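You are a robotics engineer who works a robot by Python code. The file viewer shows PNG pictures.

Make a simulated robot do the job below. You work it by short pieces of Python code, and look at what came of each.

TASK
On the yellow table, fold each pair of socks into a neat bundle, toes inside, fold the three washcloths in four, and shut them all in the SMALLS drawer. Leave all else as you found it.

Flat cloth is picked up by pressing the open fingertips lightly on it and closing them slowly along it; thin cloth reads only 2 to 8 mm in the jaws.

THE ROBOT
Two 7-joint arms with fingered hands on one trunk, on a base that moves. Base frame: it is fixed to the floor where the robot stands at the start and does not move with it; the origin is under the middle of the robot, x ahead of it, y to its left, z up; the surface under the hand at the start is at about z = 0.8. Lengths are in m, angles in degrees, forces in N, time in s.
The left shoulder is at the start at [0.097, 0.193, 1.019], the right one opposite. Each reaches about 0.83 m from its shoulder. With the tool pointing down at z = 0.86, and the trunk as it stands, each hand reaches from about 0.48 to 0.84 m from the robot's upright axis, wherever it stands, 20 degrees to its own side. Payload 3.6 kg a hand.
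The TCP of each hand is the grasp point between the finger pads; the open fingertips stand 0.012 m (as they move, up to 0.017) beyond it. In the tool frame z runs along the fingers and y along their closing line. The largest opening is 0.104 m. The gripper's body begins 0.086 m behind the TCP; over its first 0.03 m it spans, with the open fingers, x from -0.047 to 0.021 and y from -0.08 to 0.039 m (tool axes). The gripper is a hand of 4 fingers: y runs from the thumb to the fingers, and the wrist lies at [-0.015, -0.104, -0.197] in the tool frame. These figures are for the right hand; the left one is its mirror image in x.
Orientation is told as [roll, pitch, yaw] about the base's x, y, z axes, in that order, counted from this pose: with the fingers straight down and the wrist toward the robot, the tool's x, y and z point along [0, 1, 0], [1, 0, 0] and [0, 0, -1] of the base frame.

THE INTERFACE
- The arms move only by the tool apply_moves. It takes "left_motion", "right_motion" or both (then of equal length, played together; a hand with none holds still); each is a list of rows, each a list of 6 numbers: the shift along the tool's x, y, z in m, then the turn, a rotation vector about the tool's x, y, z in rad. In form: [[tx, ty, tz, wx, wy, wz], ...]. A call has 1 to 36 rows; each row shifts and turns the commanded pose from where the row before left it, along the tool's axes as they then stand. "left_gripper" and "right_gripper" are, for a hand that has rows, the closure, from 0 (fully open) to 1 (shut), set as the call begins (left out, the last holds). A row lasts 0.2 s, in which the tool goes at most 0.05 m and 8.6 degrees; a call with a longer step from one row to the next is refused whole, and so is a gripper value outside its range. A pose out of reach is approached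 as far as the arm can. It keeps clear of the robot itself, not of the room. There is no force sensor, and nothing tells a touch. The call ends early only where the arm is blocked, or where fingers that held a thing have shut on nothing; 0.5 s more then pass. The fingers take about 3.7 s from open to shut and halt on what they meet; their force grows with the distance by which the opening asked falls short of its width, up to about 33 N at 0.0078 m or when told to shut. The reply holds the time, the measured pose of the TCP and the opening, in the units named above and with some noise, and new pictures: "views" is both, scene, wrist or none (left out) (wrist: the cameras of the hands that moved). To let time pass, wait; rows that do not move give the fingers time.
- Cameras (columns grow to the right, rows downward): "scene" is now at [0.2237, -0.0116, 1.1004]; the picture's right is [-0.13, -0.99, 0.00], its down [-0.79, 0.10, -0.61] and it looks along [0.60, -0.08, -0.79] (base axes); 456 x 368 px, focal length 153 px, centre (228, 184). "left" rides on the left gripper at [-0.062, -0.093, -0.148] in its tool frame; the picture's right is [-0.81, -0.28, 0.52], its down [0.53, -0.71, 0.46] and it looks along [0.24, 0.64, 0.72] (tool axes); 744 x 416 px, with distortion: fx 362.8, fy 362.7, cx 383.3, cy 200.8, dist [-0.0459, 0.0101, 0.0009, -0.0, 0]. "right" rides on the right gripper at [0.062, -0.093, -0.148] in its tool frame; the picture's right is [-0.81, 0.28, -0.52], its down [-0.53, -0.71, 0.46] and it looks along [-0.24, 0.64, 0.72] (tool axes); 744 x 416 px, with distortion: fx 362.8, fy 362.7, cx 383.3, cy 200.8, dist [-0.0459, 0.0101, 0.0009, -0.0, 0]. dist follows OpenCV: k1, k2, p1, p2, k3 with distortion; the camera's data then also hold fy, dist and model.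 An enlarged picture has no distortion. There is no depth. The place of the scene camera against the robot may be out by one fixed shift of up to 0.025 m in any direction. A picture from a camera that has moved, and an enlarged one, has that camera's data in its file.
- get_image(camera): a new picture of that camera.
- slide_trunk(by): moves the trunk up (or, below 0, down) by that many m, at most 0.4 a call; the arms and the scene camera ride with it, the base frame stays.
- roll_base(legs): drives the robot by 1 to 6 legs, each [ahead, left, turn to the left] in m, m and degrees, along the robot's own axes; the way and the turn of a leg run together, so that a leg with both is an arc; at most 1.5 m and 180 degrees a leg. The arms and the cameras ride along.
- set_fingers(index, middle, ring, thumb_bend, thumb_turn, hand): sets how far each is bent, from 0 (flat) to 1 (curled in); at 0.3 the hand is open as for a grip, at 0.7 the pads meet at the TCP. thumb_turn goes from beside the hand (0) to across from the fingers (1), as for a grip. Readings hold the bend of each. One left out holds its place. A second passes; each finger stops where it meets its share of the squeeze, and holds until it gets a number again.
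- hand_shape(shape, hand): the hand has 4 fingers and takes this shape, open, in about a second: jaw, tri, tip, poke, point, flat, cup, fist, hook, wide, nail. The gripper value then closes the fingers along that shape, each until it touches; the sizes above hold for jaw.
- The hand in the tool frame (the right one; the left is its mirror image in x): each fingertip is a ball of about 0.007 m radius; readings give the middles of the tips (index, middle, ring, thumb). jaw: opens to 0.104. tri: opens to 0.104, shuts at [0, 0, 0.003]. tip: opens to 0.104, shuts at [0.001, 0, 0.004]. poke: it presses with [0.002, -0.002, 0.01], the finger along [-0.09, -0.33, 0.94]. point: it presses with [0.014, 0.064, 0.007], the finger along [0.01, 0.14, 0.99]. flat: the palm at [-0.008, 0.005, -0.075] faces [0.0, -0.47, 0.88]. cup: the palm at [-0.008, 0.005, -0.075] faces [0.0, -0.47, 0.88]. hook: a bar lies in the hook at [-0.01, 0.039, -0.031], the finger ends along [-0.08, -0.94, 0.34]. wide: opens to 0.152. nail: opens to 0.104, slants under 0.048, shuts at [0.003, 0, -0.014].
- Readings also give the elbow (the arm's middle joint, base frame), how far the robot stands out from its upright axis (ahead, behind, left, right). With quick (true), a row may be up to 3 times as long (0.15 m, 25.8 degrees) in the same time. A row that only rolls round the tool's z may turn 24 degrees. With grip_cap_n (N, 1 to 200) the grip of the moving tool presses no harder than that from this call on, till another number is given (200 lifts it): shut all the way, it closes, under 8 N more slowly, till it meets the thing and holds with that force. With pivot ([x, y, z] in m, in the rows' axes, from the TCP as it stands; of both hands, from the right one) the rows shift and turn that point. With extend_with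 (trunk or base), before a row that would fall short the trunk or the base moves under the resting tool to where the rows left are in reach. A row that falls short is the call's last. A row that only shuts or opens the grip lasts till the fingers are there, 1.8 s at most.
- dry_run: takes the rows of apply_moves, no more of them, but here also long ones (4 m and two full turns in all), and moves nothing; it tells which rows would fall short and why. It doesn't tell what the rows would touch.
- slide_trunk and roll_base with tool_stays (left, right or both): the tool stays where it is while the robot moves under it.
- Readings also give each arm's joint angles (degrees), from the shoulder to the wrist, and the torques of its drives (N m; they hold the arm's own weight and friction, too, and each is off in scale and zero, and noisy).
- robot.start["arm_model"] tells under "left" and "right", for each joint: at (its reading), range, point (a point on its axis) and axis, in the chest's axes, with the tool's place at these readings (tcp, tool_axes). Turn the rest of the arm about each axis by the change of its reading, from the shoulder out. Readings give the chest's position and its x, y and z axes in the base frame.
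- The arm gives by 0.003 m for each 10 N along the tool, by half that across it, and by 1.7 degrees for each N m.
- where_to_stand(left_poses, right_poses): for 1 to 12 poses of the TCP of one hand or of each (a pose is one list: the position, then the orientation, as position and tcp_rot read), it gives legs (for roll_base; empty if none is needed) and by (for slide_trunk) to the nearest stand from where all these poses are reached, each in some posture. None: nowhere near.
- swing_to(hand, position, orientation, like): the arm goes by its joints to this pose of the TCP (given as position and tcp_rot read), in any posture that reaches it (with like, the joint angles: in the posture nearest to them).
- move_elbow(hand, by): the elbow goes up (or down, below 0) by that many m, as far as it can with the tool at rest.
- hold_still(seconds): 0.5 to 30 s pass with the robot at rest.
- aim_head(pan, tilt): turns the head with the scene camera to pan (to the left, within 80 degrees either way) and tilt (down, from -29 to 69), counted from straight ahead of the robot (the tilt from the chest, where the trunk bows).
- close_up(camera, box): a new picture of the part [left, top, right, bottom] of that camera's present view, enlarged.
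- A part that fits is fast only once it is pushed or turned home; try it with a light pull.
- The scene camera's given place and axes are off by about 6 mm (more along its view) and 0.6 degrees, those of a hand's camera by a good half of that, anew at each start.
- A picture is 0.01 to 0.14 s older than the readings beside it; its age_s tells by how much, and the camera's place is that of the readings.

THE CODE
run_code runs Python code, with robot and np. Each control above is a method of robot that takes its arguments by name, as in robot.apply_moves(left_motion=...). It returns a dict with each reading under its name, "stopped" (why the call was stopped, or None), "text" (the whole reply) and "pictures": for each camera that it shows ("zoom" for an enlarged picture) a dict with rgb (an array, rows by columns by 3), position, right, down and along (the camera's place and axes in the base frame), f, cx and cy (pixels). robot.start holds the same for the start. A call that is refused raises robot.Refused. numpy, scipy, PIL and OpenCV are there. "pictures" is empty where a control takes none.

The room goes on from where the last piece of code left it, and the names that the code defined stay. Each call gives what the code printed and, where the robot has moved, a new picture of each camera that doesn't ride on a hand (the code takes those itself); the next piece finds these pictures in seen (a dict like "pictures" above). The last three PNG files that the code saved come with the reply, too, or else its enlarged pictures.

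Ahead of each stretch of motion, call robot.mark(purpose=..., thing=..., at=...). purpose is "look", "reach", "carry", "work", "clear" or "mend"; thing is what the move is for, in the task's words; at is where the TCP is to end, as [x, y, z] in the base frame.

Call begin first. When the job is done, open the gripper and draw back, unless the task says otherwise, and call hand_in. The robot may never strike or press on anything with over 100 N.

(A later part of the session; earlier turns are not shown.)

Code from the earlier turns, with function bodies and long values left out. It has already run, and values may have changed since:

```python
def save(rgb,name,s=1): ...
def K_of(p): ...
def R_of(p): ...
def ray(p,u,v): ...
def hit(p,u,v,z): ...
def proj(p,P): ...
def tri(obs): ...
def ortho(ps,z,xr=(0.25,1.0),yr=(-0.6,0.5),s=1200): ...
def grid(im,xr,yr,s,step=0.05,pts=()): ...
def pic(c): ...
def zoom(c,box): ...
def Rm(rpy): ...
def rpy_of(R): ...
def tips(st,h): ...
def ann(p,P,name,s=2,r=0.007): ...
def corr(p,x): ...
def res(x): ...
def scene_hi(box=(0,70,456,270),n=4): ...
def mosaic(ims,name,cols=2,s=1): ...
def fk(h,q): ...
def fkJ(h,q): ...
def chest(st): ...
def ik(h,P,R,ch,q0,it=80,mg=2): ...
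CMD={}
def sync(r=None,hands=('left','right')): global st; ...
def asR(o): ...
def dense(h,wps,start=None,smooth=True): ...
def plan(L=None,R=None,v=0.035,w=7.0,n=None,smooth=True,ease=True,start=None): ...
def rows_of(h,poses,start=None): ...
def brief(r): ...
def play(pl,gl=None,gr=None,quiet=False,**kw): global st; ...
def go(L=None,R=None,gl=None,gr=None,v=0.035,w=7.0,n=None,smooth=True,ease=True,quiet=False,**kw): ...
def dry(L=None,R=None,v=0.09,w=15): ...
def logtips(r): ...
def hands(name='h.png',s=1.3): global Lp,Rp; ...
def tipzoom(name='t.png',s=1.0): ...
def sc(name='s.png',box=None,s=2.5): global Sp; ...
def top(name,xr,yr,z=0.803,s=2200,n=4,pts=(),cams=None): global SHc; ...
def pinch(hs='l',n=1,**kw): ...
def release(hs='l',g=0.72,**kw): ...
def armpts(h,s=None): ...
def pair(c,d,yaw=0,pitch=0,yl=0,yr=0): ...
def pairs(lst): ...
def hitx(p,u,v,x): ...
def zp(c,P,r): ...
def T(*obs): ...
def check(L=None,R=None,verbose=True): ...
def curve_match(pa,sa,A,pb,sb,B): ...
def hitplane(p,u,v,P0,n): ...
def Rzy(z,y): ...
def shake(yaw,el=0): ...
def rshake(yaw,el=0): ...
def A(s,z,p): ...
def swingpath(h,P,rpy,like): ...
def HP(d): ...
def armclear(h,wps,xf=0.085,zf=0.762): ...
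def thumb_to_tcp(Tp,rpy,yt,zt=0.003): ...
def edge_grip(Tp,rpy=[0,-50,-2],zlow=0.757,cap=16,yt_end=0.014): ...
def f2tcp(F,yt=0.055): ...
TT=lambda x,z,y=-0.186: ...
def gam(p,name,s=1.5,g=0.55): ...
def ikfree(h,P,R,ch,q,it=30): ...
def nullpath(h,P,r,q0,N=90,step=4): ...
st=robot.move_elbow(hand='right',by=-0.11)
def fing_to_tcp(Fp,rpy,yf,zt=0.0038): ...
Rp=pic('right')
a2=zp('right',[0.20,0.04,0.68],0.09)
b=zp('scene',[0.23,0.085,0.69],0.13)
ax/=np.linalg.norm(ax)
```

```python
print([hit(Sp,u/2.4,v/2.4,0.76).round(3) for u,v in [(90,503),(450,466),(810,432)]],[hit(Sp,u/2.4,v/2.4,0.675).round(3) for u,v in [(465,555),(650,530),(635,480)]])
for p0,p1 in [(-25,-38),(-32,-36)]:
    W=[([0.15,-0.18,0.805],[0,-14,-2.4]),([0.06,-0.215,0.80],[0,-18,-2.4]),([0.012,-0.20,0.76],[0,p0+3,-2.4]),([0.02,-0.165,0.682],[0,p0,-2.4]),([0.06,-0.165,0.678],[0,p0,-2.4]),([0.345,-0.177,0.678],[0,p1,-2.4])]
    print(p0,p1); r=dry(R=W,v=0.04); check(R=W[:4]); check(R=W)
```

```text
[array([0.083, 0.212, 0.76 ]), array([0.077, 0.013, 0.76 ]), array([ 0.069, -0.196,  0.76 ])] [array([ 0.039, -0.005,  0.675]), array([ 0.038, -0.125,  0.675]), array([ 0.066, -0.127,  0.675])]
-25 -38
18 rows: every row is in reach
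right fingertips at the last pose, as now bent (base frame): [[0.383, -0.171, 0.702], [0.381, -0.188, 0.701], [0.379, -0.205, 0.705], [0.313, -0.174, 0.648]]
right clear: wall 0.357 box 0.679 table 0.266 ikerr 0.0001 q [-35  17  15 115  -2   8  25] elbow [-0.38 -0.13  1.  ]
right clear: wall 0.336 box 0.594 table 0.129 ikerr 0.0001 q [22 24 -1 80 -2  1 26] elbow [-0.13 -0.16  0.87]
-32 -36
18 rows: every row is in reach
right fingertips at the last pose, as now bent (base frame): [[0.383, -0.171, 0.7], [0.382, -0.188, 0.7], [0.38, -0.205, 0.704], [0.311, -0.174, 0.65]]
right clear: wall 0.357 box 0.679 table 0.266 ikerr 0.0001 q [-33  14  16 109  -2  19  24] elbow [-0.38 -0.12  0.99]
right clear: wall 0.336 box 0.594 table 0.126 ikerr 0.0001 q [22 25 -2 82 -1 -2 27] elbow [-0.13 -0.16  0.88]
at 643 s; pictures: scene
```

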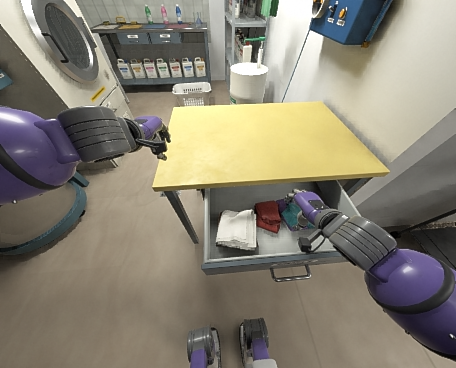

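```python
robot.mark(purpose='reach',thing='SMALLS drawer',at=[0.025,-0.168,0.68])
st=robot.hand_shape(shape='fist',hand='right'); print(st['right_fingertips'],st['right_bend'])
W=[([0.15,-0.18,0.805],[0,-14,-2.4]),([0.06,-0.215,0.80],[0,-18,-2.4]),([0.012,-0.20,0.76],[0,-26,-2.4]),([0.025,-0.168,0.68],[0,-30,-2.4])]
go(R=W,v=0.035); logtips(st); print(st['right_joint torques'])
sc('s.png',[185,215,395,330],2.4); Rp=pic('right'); gam(Rp,'a.png',1.5,0.85)
top('t.png',(0.08,0.40),(-0.34,0.22),z=0.69,s=2000)
```

```text
[[0.0059, -0.007, -0.0567], [-0.0102, -0.0082, -0.0521], [-0.0245, -0.0102, -0.0593], [0.0205, 0.0198, -0.019]] [0.99, 0.96, 0.98, 0.88, 0.66]
t 647.2
  l p [0.3901, 0.2899, 0.9498] rot [-0.2, -17.9, -5.3] w 0.0438 err [ 0.1 -0.1 -0.2] q [108  50 -88 117  29 -65  75]
  r p [0.0253, -0.166, 0.6796] rot [-0.1, -29.9, -2.3] w 0.0960 err [ 0.3  2.  -0.4] q [-33  16  15 110   0  16  22]
   l w 0.0438 tips y [ 0.0287  0.0292  0.0291 -0.0296] z [0.0041 0.0034 0.0002 0.0028] bend [0.53, 0.53, 0.53, 0.53, 1.0]
   r w 0.096 tips y [-0.0052 -0.0074 -0.0095  0.0177] z [-0.0574 -0.0584 -0.0621 -0.0192] bend [1.0, 1.0, 1.0, 0.85, 0.84]
[-6.59, 2.23, 2.92, 4.48, 0.18, 0.82, 0.05]
at 647 s; pictures: scene, s.png, a.png, t.png
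```

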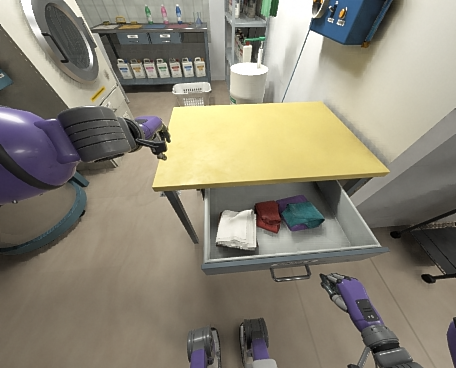

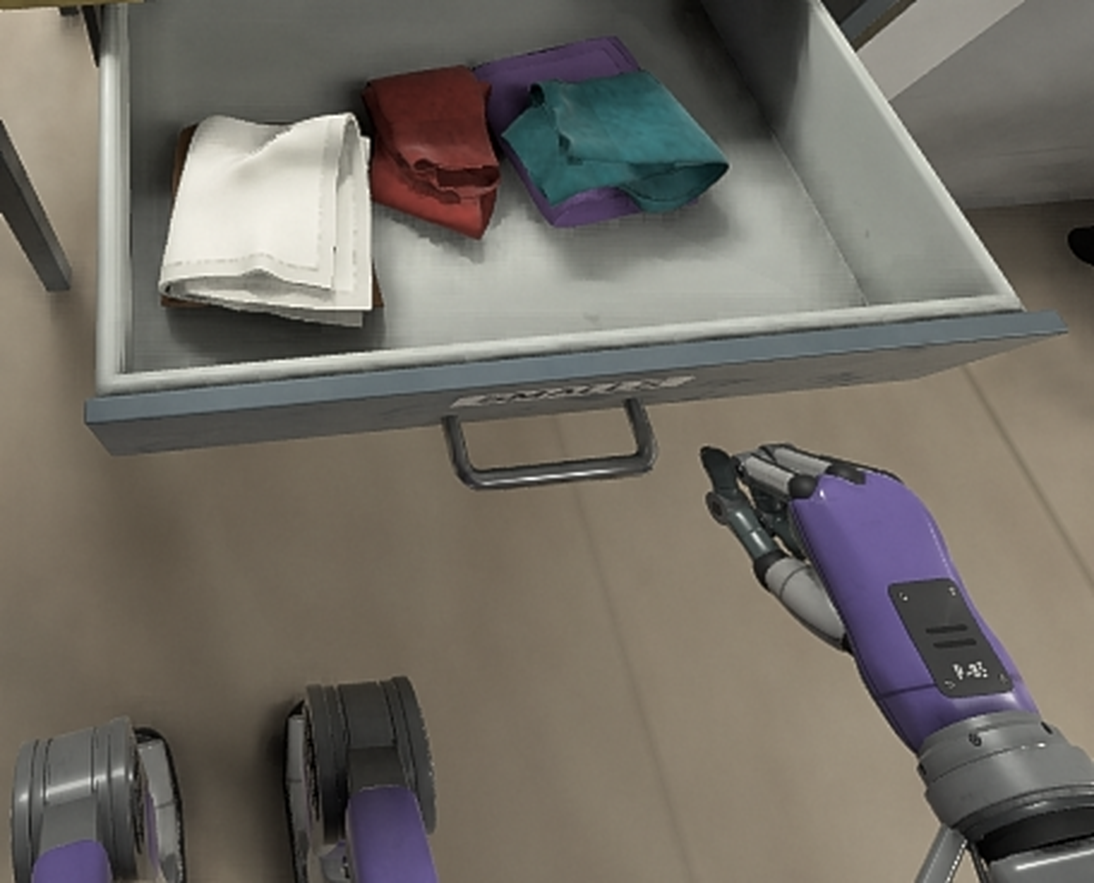

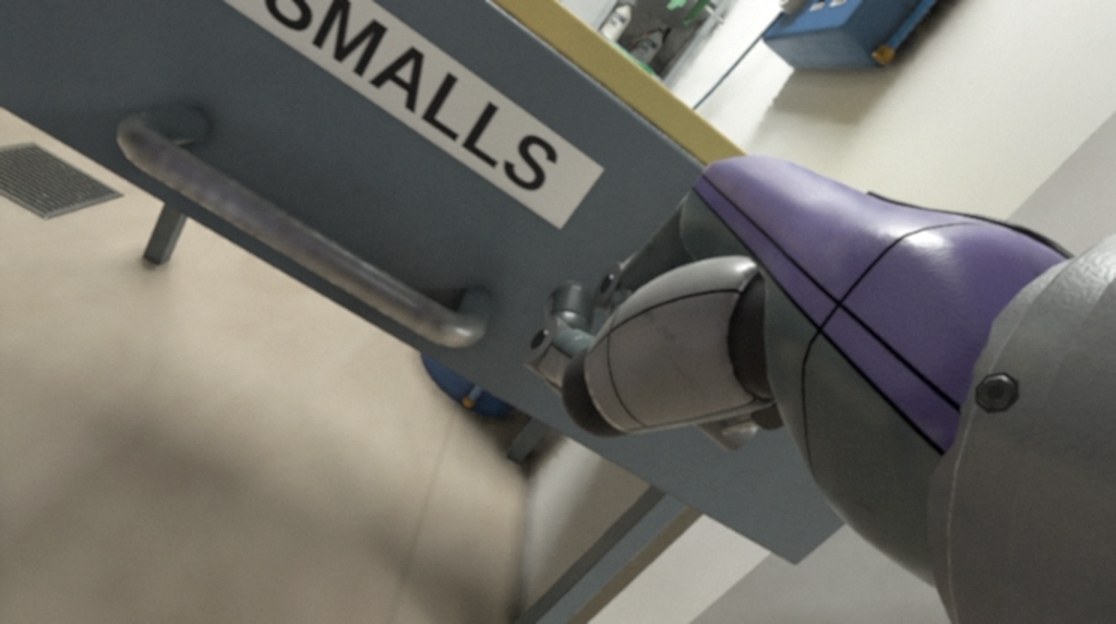

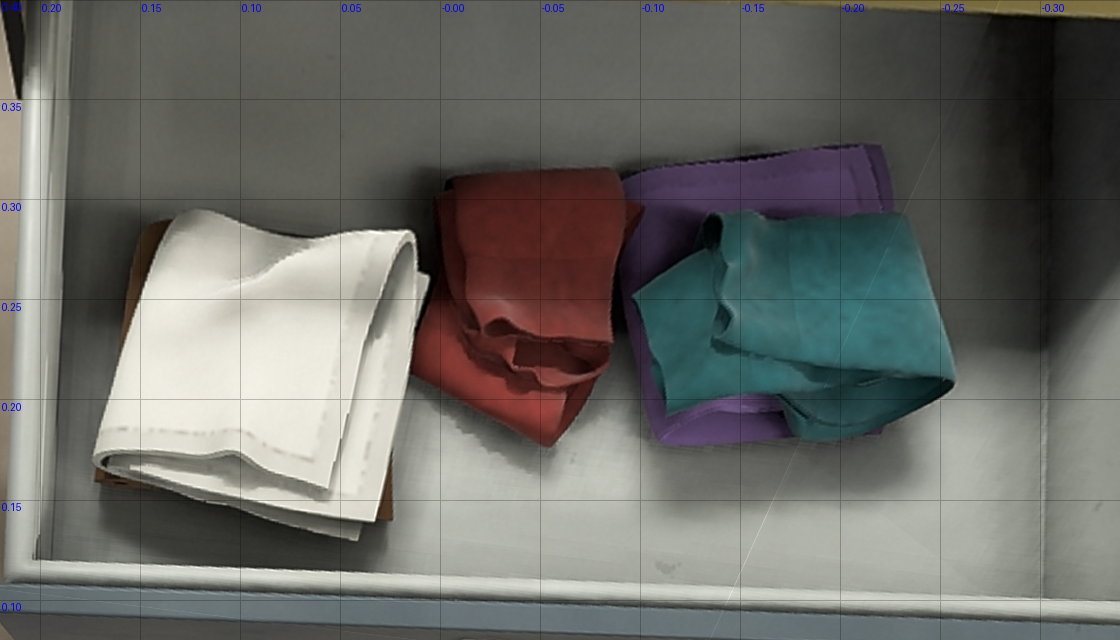

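```python
def PP(x): return [x,-0.168-0.042*(x-0.055),0.68]
W=[PP(0.05),PP(0.07),PP(0.315)]
r=dry(R=W)
robot.mark(purpose='work',thing='SMALLS drawer',at=PP(0.345))
rows=[(np.array(PP(x)),CMD['right'][1]) for x in [0.037,0.048,0.057,0.067,0.08,0.097,0.117,0.138,0.159,0.18,0.201,0.222,0.243,0.263,0.281,0.296,0.307,0.314]]
if 'every row' in r['text']:
    play({'right':rows}); logtips(st); print(st['right_joint torques'])
    sc('s.png',[185,150,395,265],2.4); Rp=pic('right'); gam(Rp,'a.png',1.5,0.85)
```

```text
4 rows: every row is in reach
right fingertips at the last pose, as now bent (base frame): [[0.282, -0.17, 0.727], [0.28, -0.186, 0.726], [0.275, -0.201, 0.728], [0.322, -0.158, 0.705]]
t 651.2
  l p [0.389, 0.2903, 0.9503] rot [-0.2, -18.0, -5.3] w 0.0438 err [-1.   0.3  0.3] q [108  50 -88 117  29 -65  75]
  r p [0.3083, -0.1758, 0.6793] rot [-0.1, -30.2, -1.7] w 0.0960 err [-5.7  3.1 -0.7] q [ 16  29  -2  91   6 -10  24]
   l w 0.0438 tips y [ 0.0287  0.0292  0.0291 -0.0296] z [0.0041 0.0034 0.0002 0.0028] bend [0.53, 0.53, 0.53, 0.53, 1.0]
   r w 0.096 tips y [-0.0052 -0.0074 -0.0095  0.0177] z [-0.0574 -0.0584 -0.0621 -0.0192] bend [1.0, 1.0, 1.0, 0.85, 0.85]
[13.06, 8.23, 6.98, 6.34, -0.14, 1.62, 0.18]
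at 652 s; pictures: scene, s.png, a.png
```

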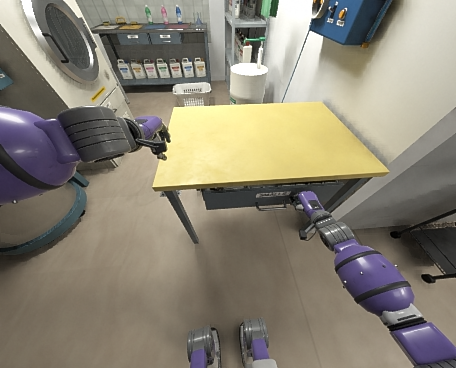

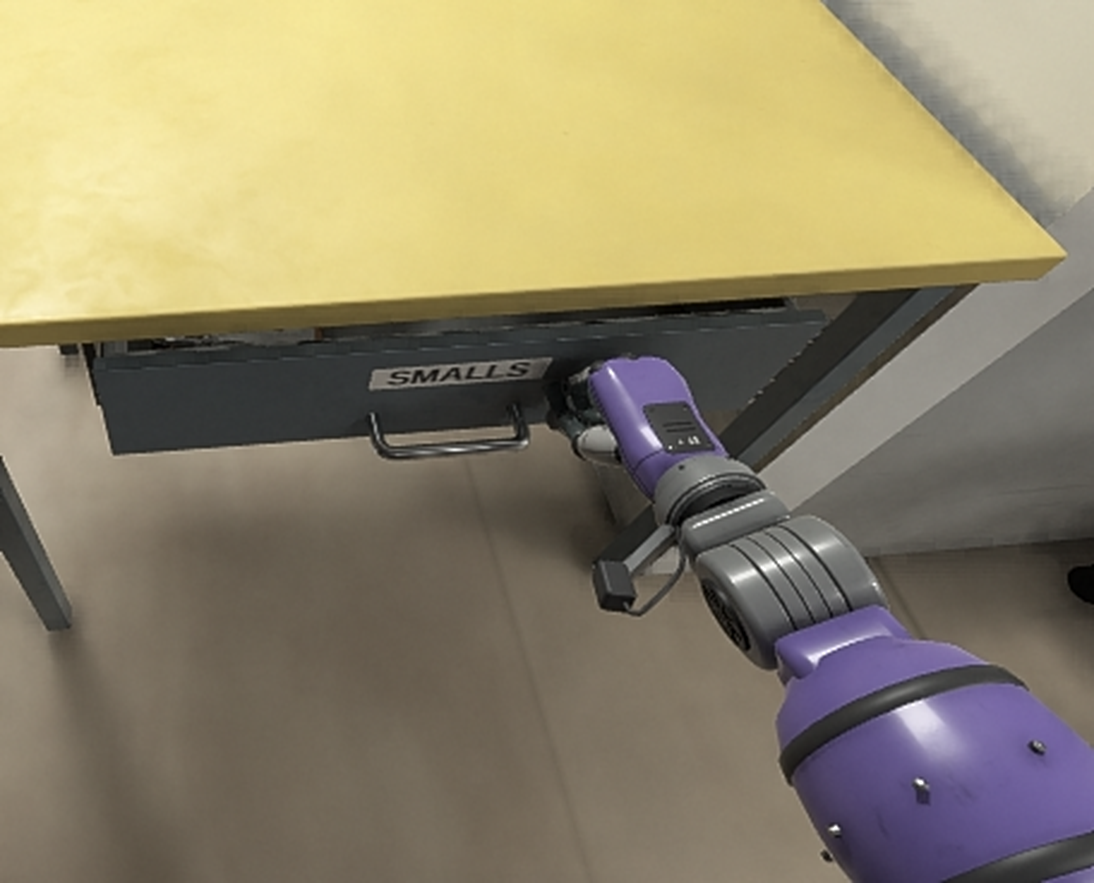

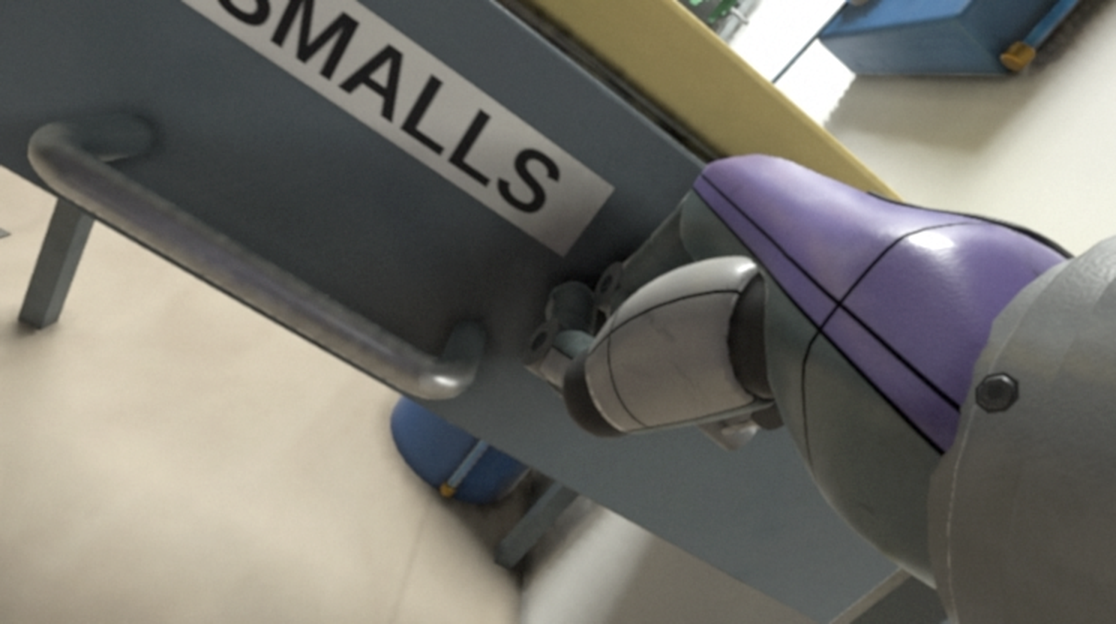

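```python
print('handle',[hit(Sp,u/2.4,v/2.4,0.675).round(4) for u,v in [(390,452),(522,442)]],'front top',[hit(Sp,u/2.4,v/2.4,0.76).round(4) for u,v in [(97,368),(450,345)]])
rows=[(np.array(PP(x)),CMD['right'][1]) for x in [0.321,0.329,0.336,0.341]]
play({'right':rows}); print(st['right_joint torques'])
sc('s.png',[185,150,395,265],2.4)
```

```text
handle [array([ 0.2871, -0.02  ,  0.675 ]), array([ 0.2829, -0.1283,  0.675 ])] front top [array([0.3396, 0.202 , 0.76  ]), array([ 0.328 , -0.0619,  0.76  ])]
t 653.0
  l p [0.3889, 0.2902, 0.9504] rot [-0.2, -18.0, -5.3] w 0.0438 err [-1.1  0.2  0.4] q [108  50 -88 117  29 -65  75]
  r p [0.336, -0.1771, 0.6792] rot [-0.2, -30.2, -1.6] w 0.0960 err [-5.   2.9 -0.8] q [ 22  30  -5  86   7 -11  24]
[13.78, 7.8, 6.71, 6.4, -0.16, 1.63, 0.14]
at 653 s; pictures: scene, s.png
```

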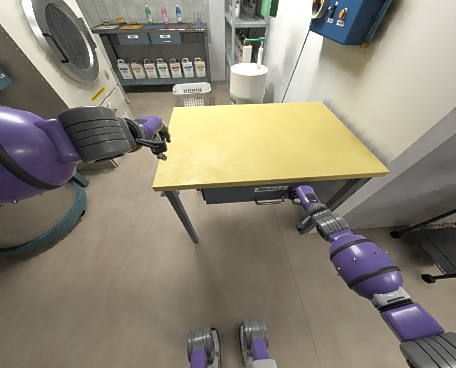

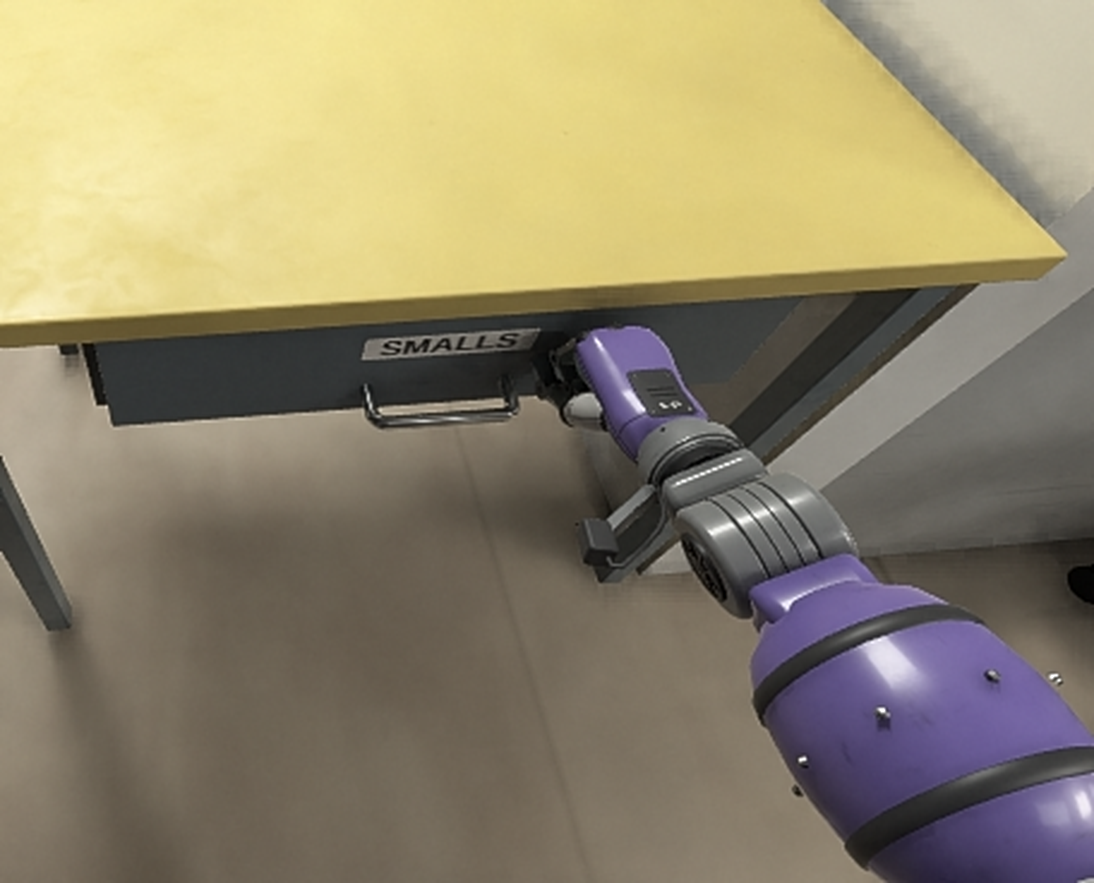

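```python
rows=[(np.array(PP(x)),CMD['right'][1]) for x in [0.346,0.351,0.355]]
play({'right':rows}); print(st['right_joint torques'])
sc('s.png',[185,150,395,265],2.4)
```

```text
t 654.3
  l p [0.3882, 0.2902, 0.9507] rot [-0.2, -18.0, -5.3] w 0.0438 err [-1.8  0.2  0.7] q [108  50 -88 117  29 -65  75]
  r p [0.3462, -0.1769, 0.6785] rot [-0.2, -30.3, -1.4] w 0.0960 err [-8.8  3.7 -1.5] q [ 24  30  -6  84   7 -10  23]
[18.71, 8.31, 8.15, 7.14, -0.23, 2.28, 0.2]
at 654 s; pictures: scene, s.png
```

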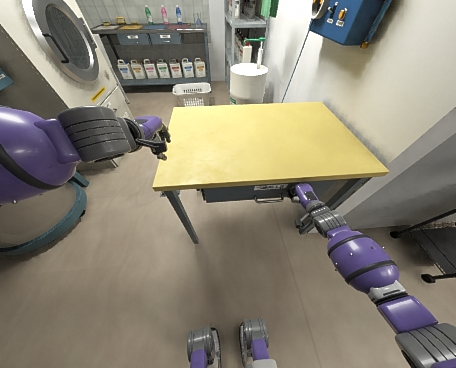

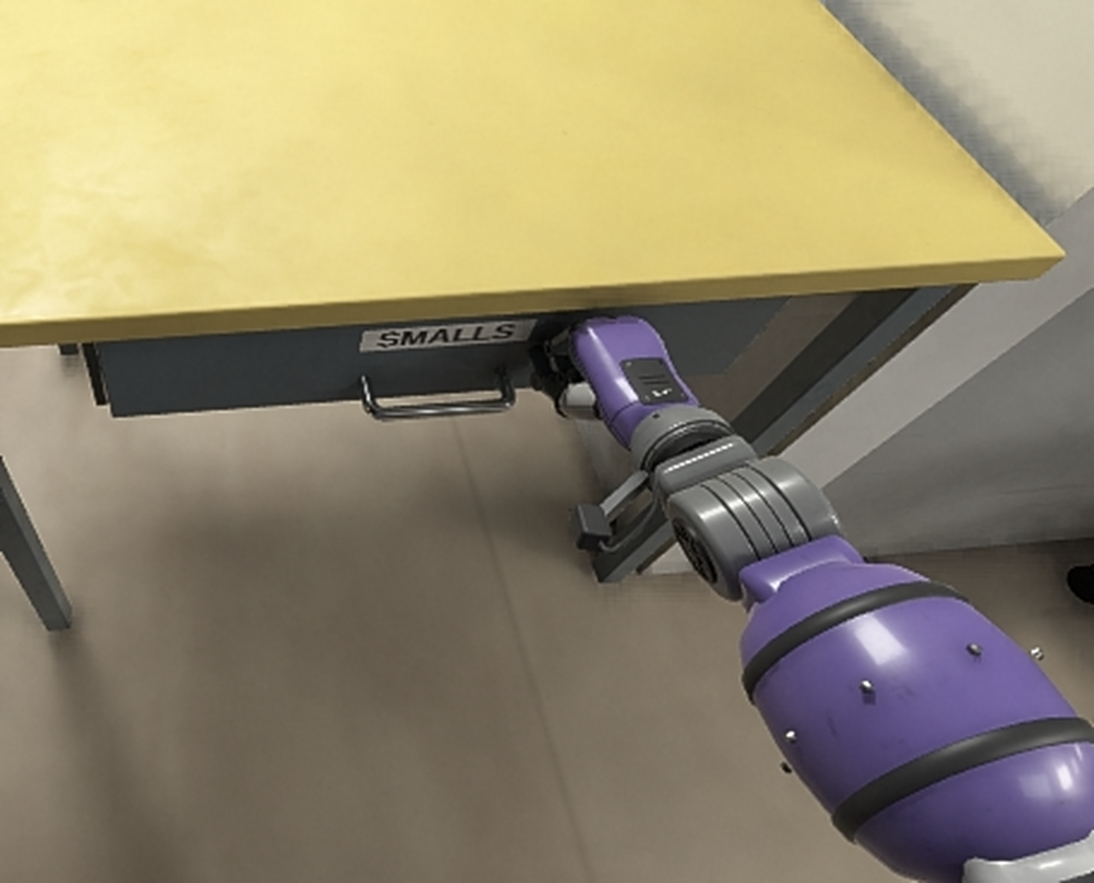

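```python
print('handle',[hit(Sp,u/2.4,v/2.4,0.675).round(4) for u,v in [(382,414),(508,404)]])
robot.mark(purpose='clear',thing='SMALLS drawer',at=[0.2,-0.2,0.74])
go(R=[PP(0.335),PP(0.285)],v=0.025,ease=False,quiet=True)
WL=[([0.345,0.31,0.945],[0,-20,-4]),([0.30,0.33,0.93],[0,-22,-2])]
WR=[([0.235,-0.19,0.70],[0,-30,-2.4]),([0.20,-0.21,0.745],[0,-28,-2.4])]
r=dry(L=WL,R=WR)
go(L=WL,R=WR,n=8,gl=0.0,gr=0.0); logtips(st); print(st['right_shape'])
sc('s.png'); Rp=pic('right'); gam(Rp,'a.png',1.5,0.85)
b=zp('scene',[0.34,-0.07,0.72],0.36); gam(b,'c.png',2.5,0.75)
```

```text
handle [array([ 0.3217, -0.0222,  0.675 ]), array([ 0.3182, -0.129 ,  0.675 ])]
2 rows: every row is in reach
left fingertips at the last pose, as now bent (base frame): [[0.328, 0.324, 0.937], [0.329, 0.341, 0.937], [0.328, 0.357, 0.941], [0.274, 0.332, 0.916]]
right fingertips at the last pose, as now bent (base frame): [[0.169, -0.201, 0.794], [0.166, -0.217, 0.793], [0.161, -0.232, 0.795], [0.208, -0.19, 0.77]]
t 657.5
  l p [0.3, 0.3308, 0.9304] rot [0.0, -21.8, -2.4] w 0.0957 err [0.  0.8 0.4] q [101  64 -91 138  13 -72  85]
  r p [0.2006, -0.2083, 0.7447] rot [0.1, -28.2, -2.5] w 0.0960 err [ 0.6  1.7 -0.3] q [-12  36  13 115   8 -14  31]
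   l w 0.0957 tips y [ 0.0589  0.0582  0.0591 -0.0593] z [0.0029 0.0041 0.0009 0.0011] bend [0.31, 0.3, 0.3, 0.34, 0.97]
   r w 0.096 tips y [-0.0052 -0.0074 -0.0095  0.0176] z [-0.0574 -0.0584 -0.0621 -0.0192] bend [1.0, 1.0, 1.0, 0.86, 0.85]
fist
at 661 s; pictures: scene, s.png, a.png, c.png
```

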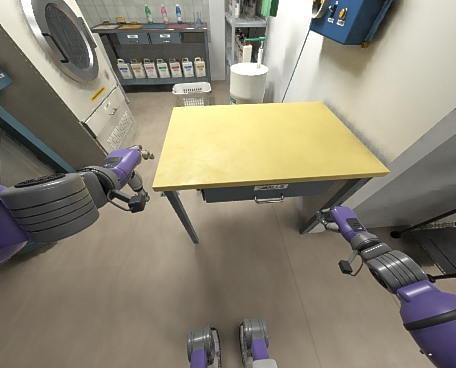

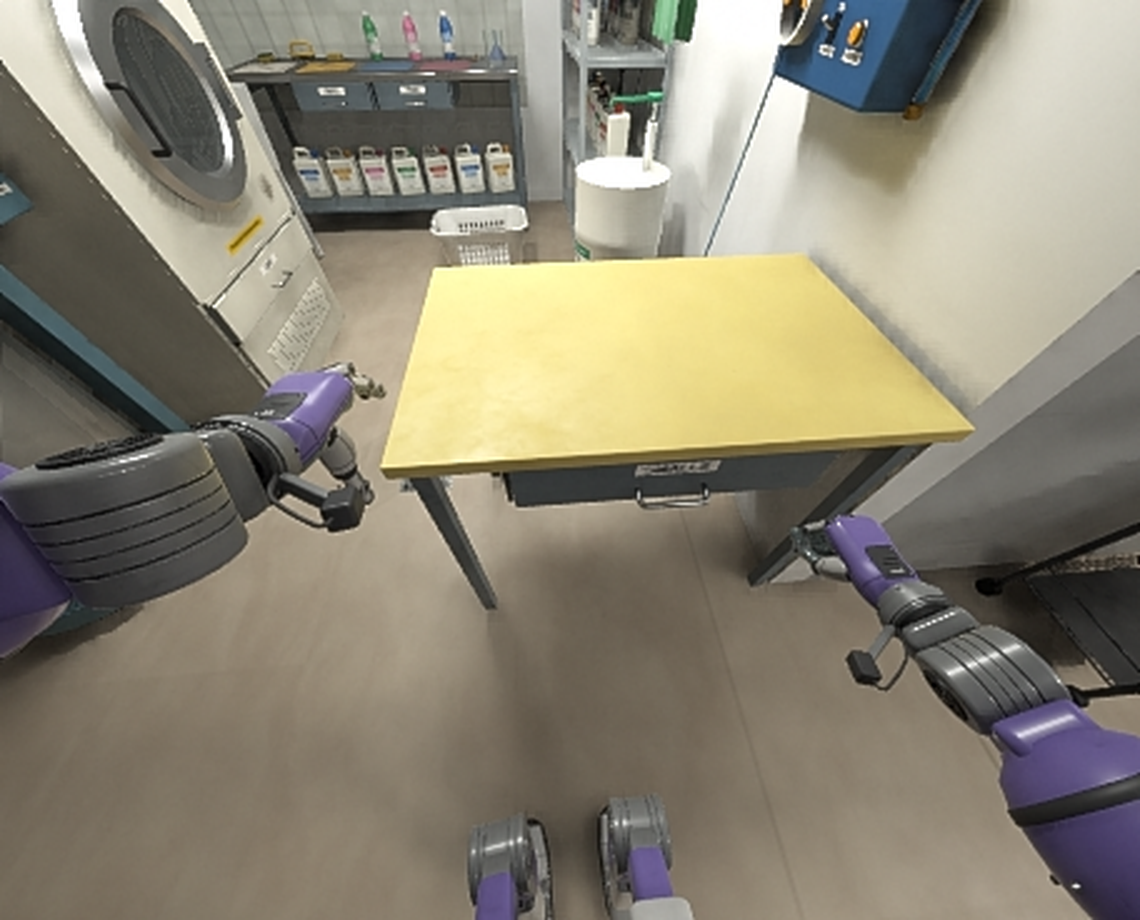

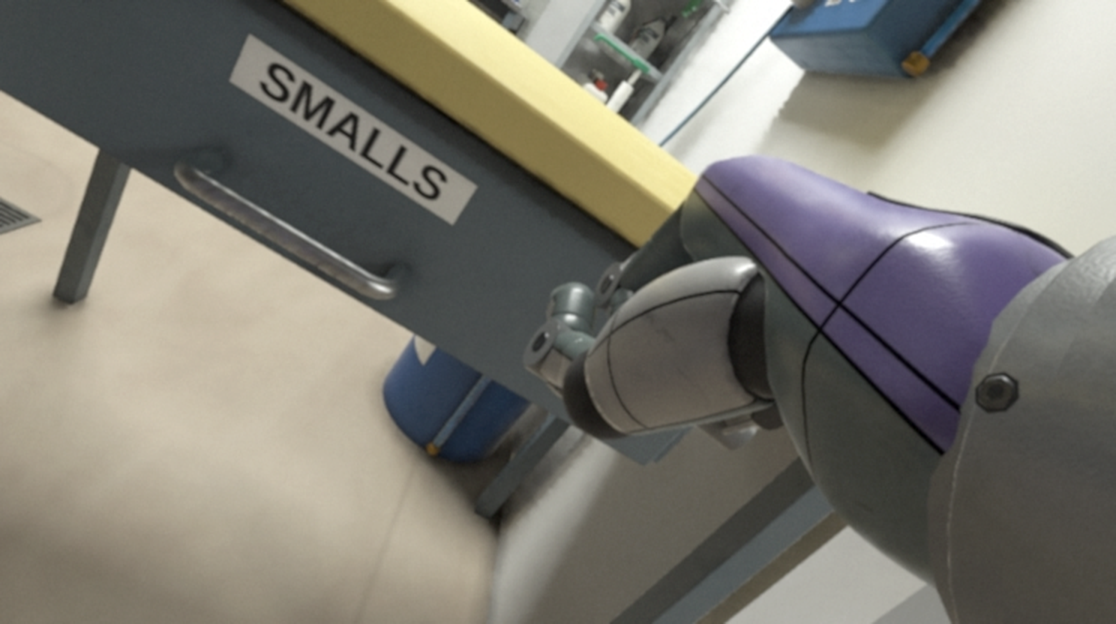

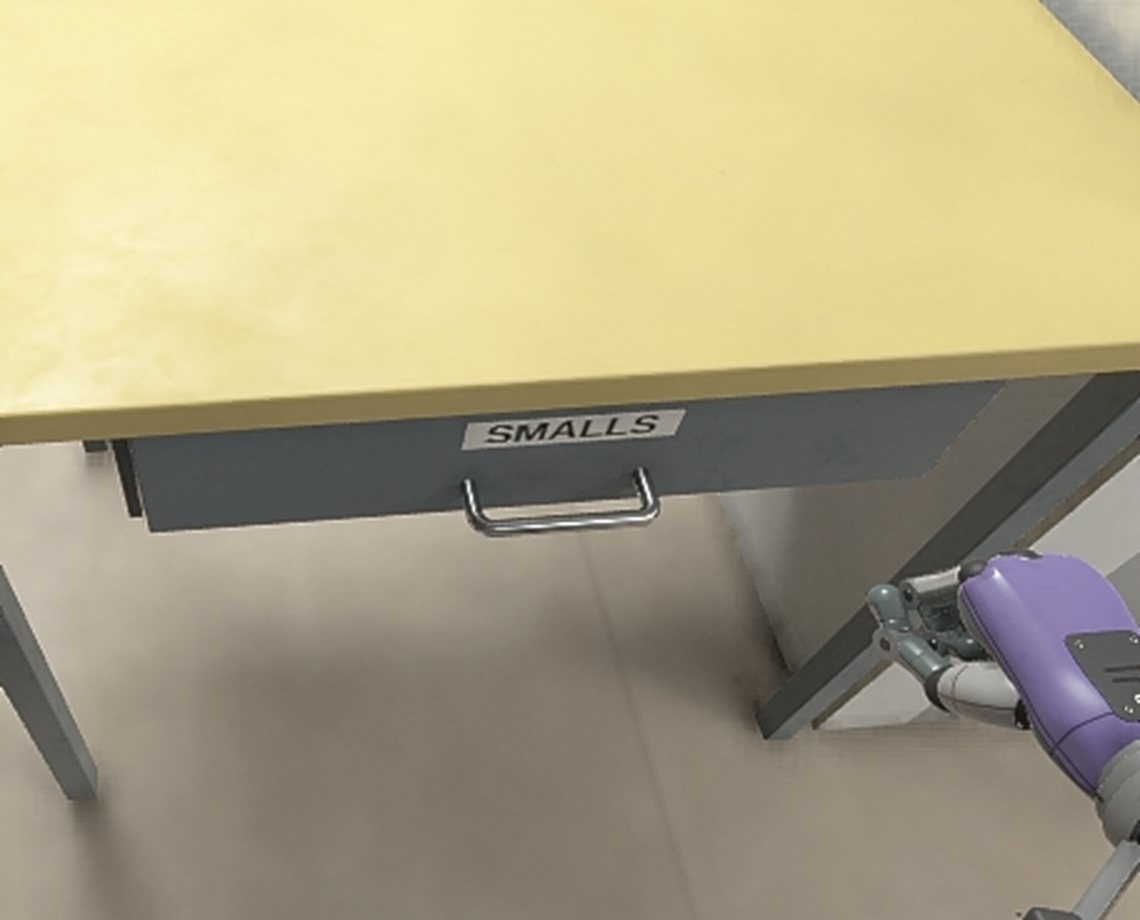

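```python
robot.mark(purpose='clear',thing='SMALLS drawer',at=[0.2,-0.21,0.745])
st=robot.hand_shape(shape='jaw',hand='right'); brief(st); print(st['right_bend'],tips(st,'right').round(3))
print('handle',[hit(b,u/2.5,v/2.5,0.675).round(4) for u,v in [(492,528),(650,517)]])
sc('s.png')
```

```text
t 662.5
  l p [0.3003, 0.3304, 0.9302] rot [0.0, -21.8, -2.4] w 0.0957 err [0.3 0.4 0.2] q [101  64 -91 138  13 -72  85]
  r p [0.2006, -0.2084, 0.7447] rot [0.1, -28.2, -2.5] w 0.0977 err [ 0.6  1.6 -0.3] q [-12  36  13 115   8 -14  31]
[0.33, 0.33, 0.35, 0.13, 0.97] [[ 0.25  -0.204  0.765]
 [ 0.251 -0.221  0.767]
 [ 0.247 -0.238  0.769]
 [ 0.15  -0.205  0.716]]
handle [array([ 0.3217, -0.0234,  0.675 ]), array([ 0.3171, -0.1291,  0.675 ])]
at 663 s; pictures: scene, s.png
```

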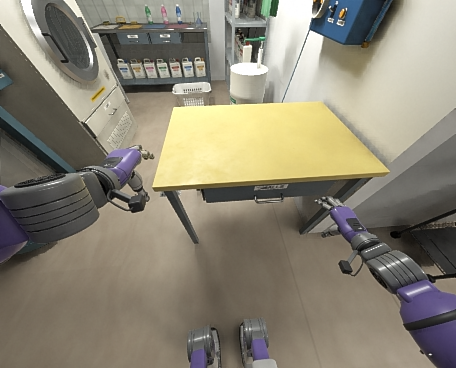

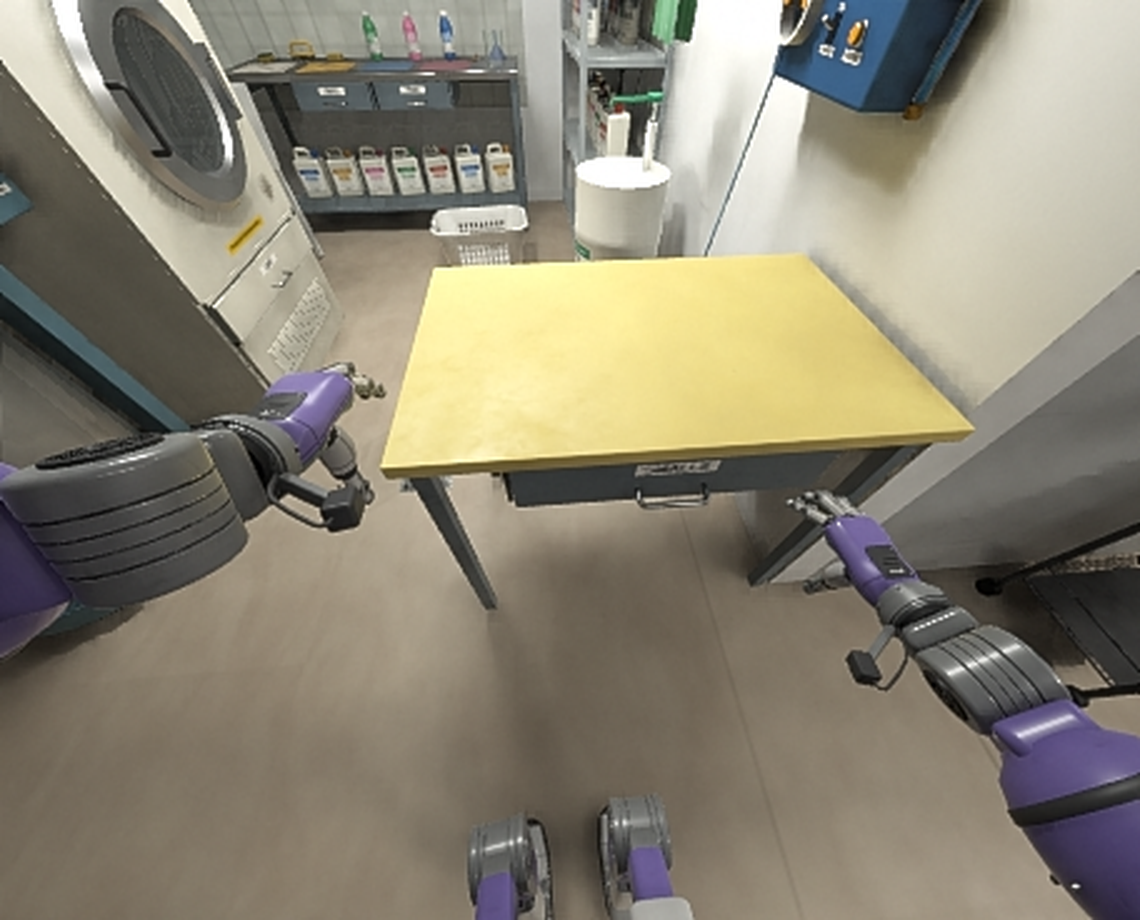

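Request:
hand_in()

```text
Handed in.
```

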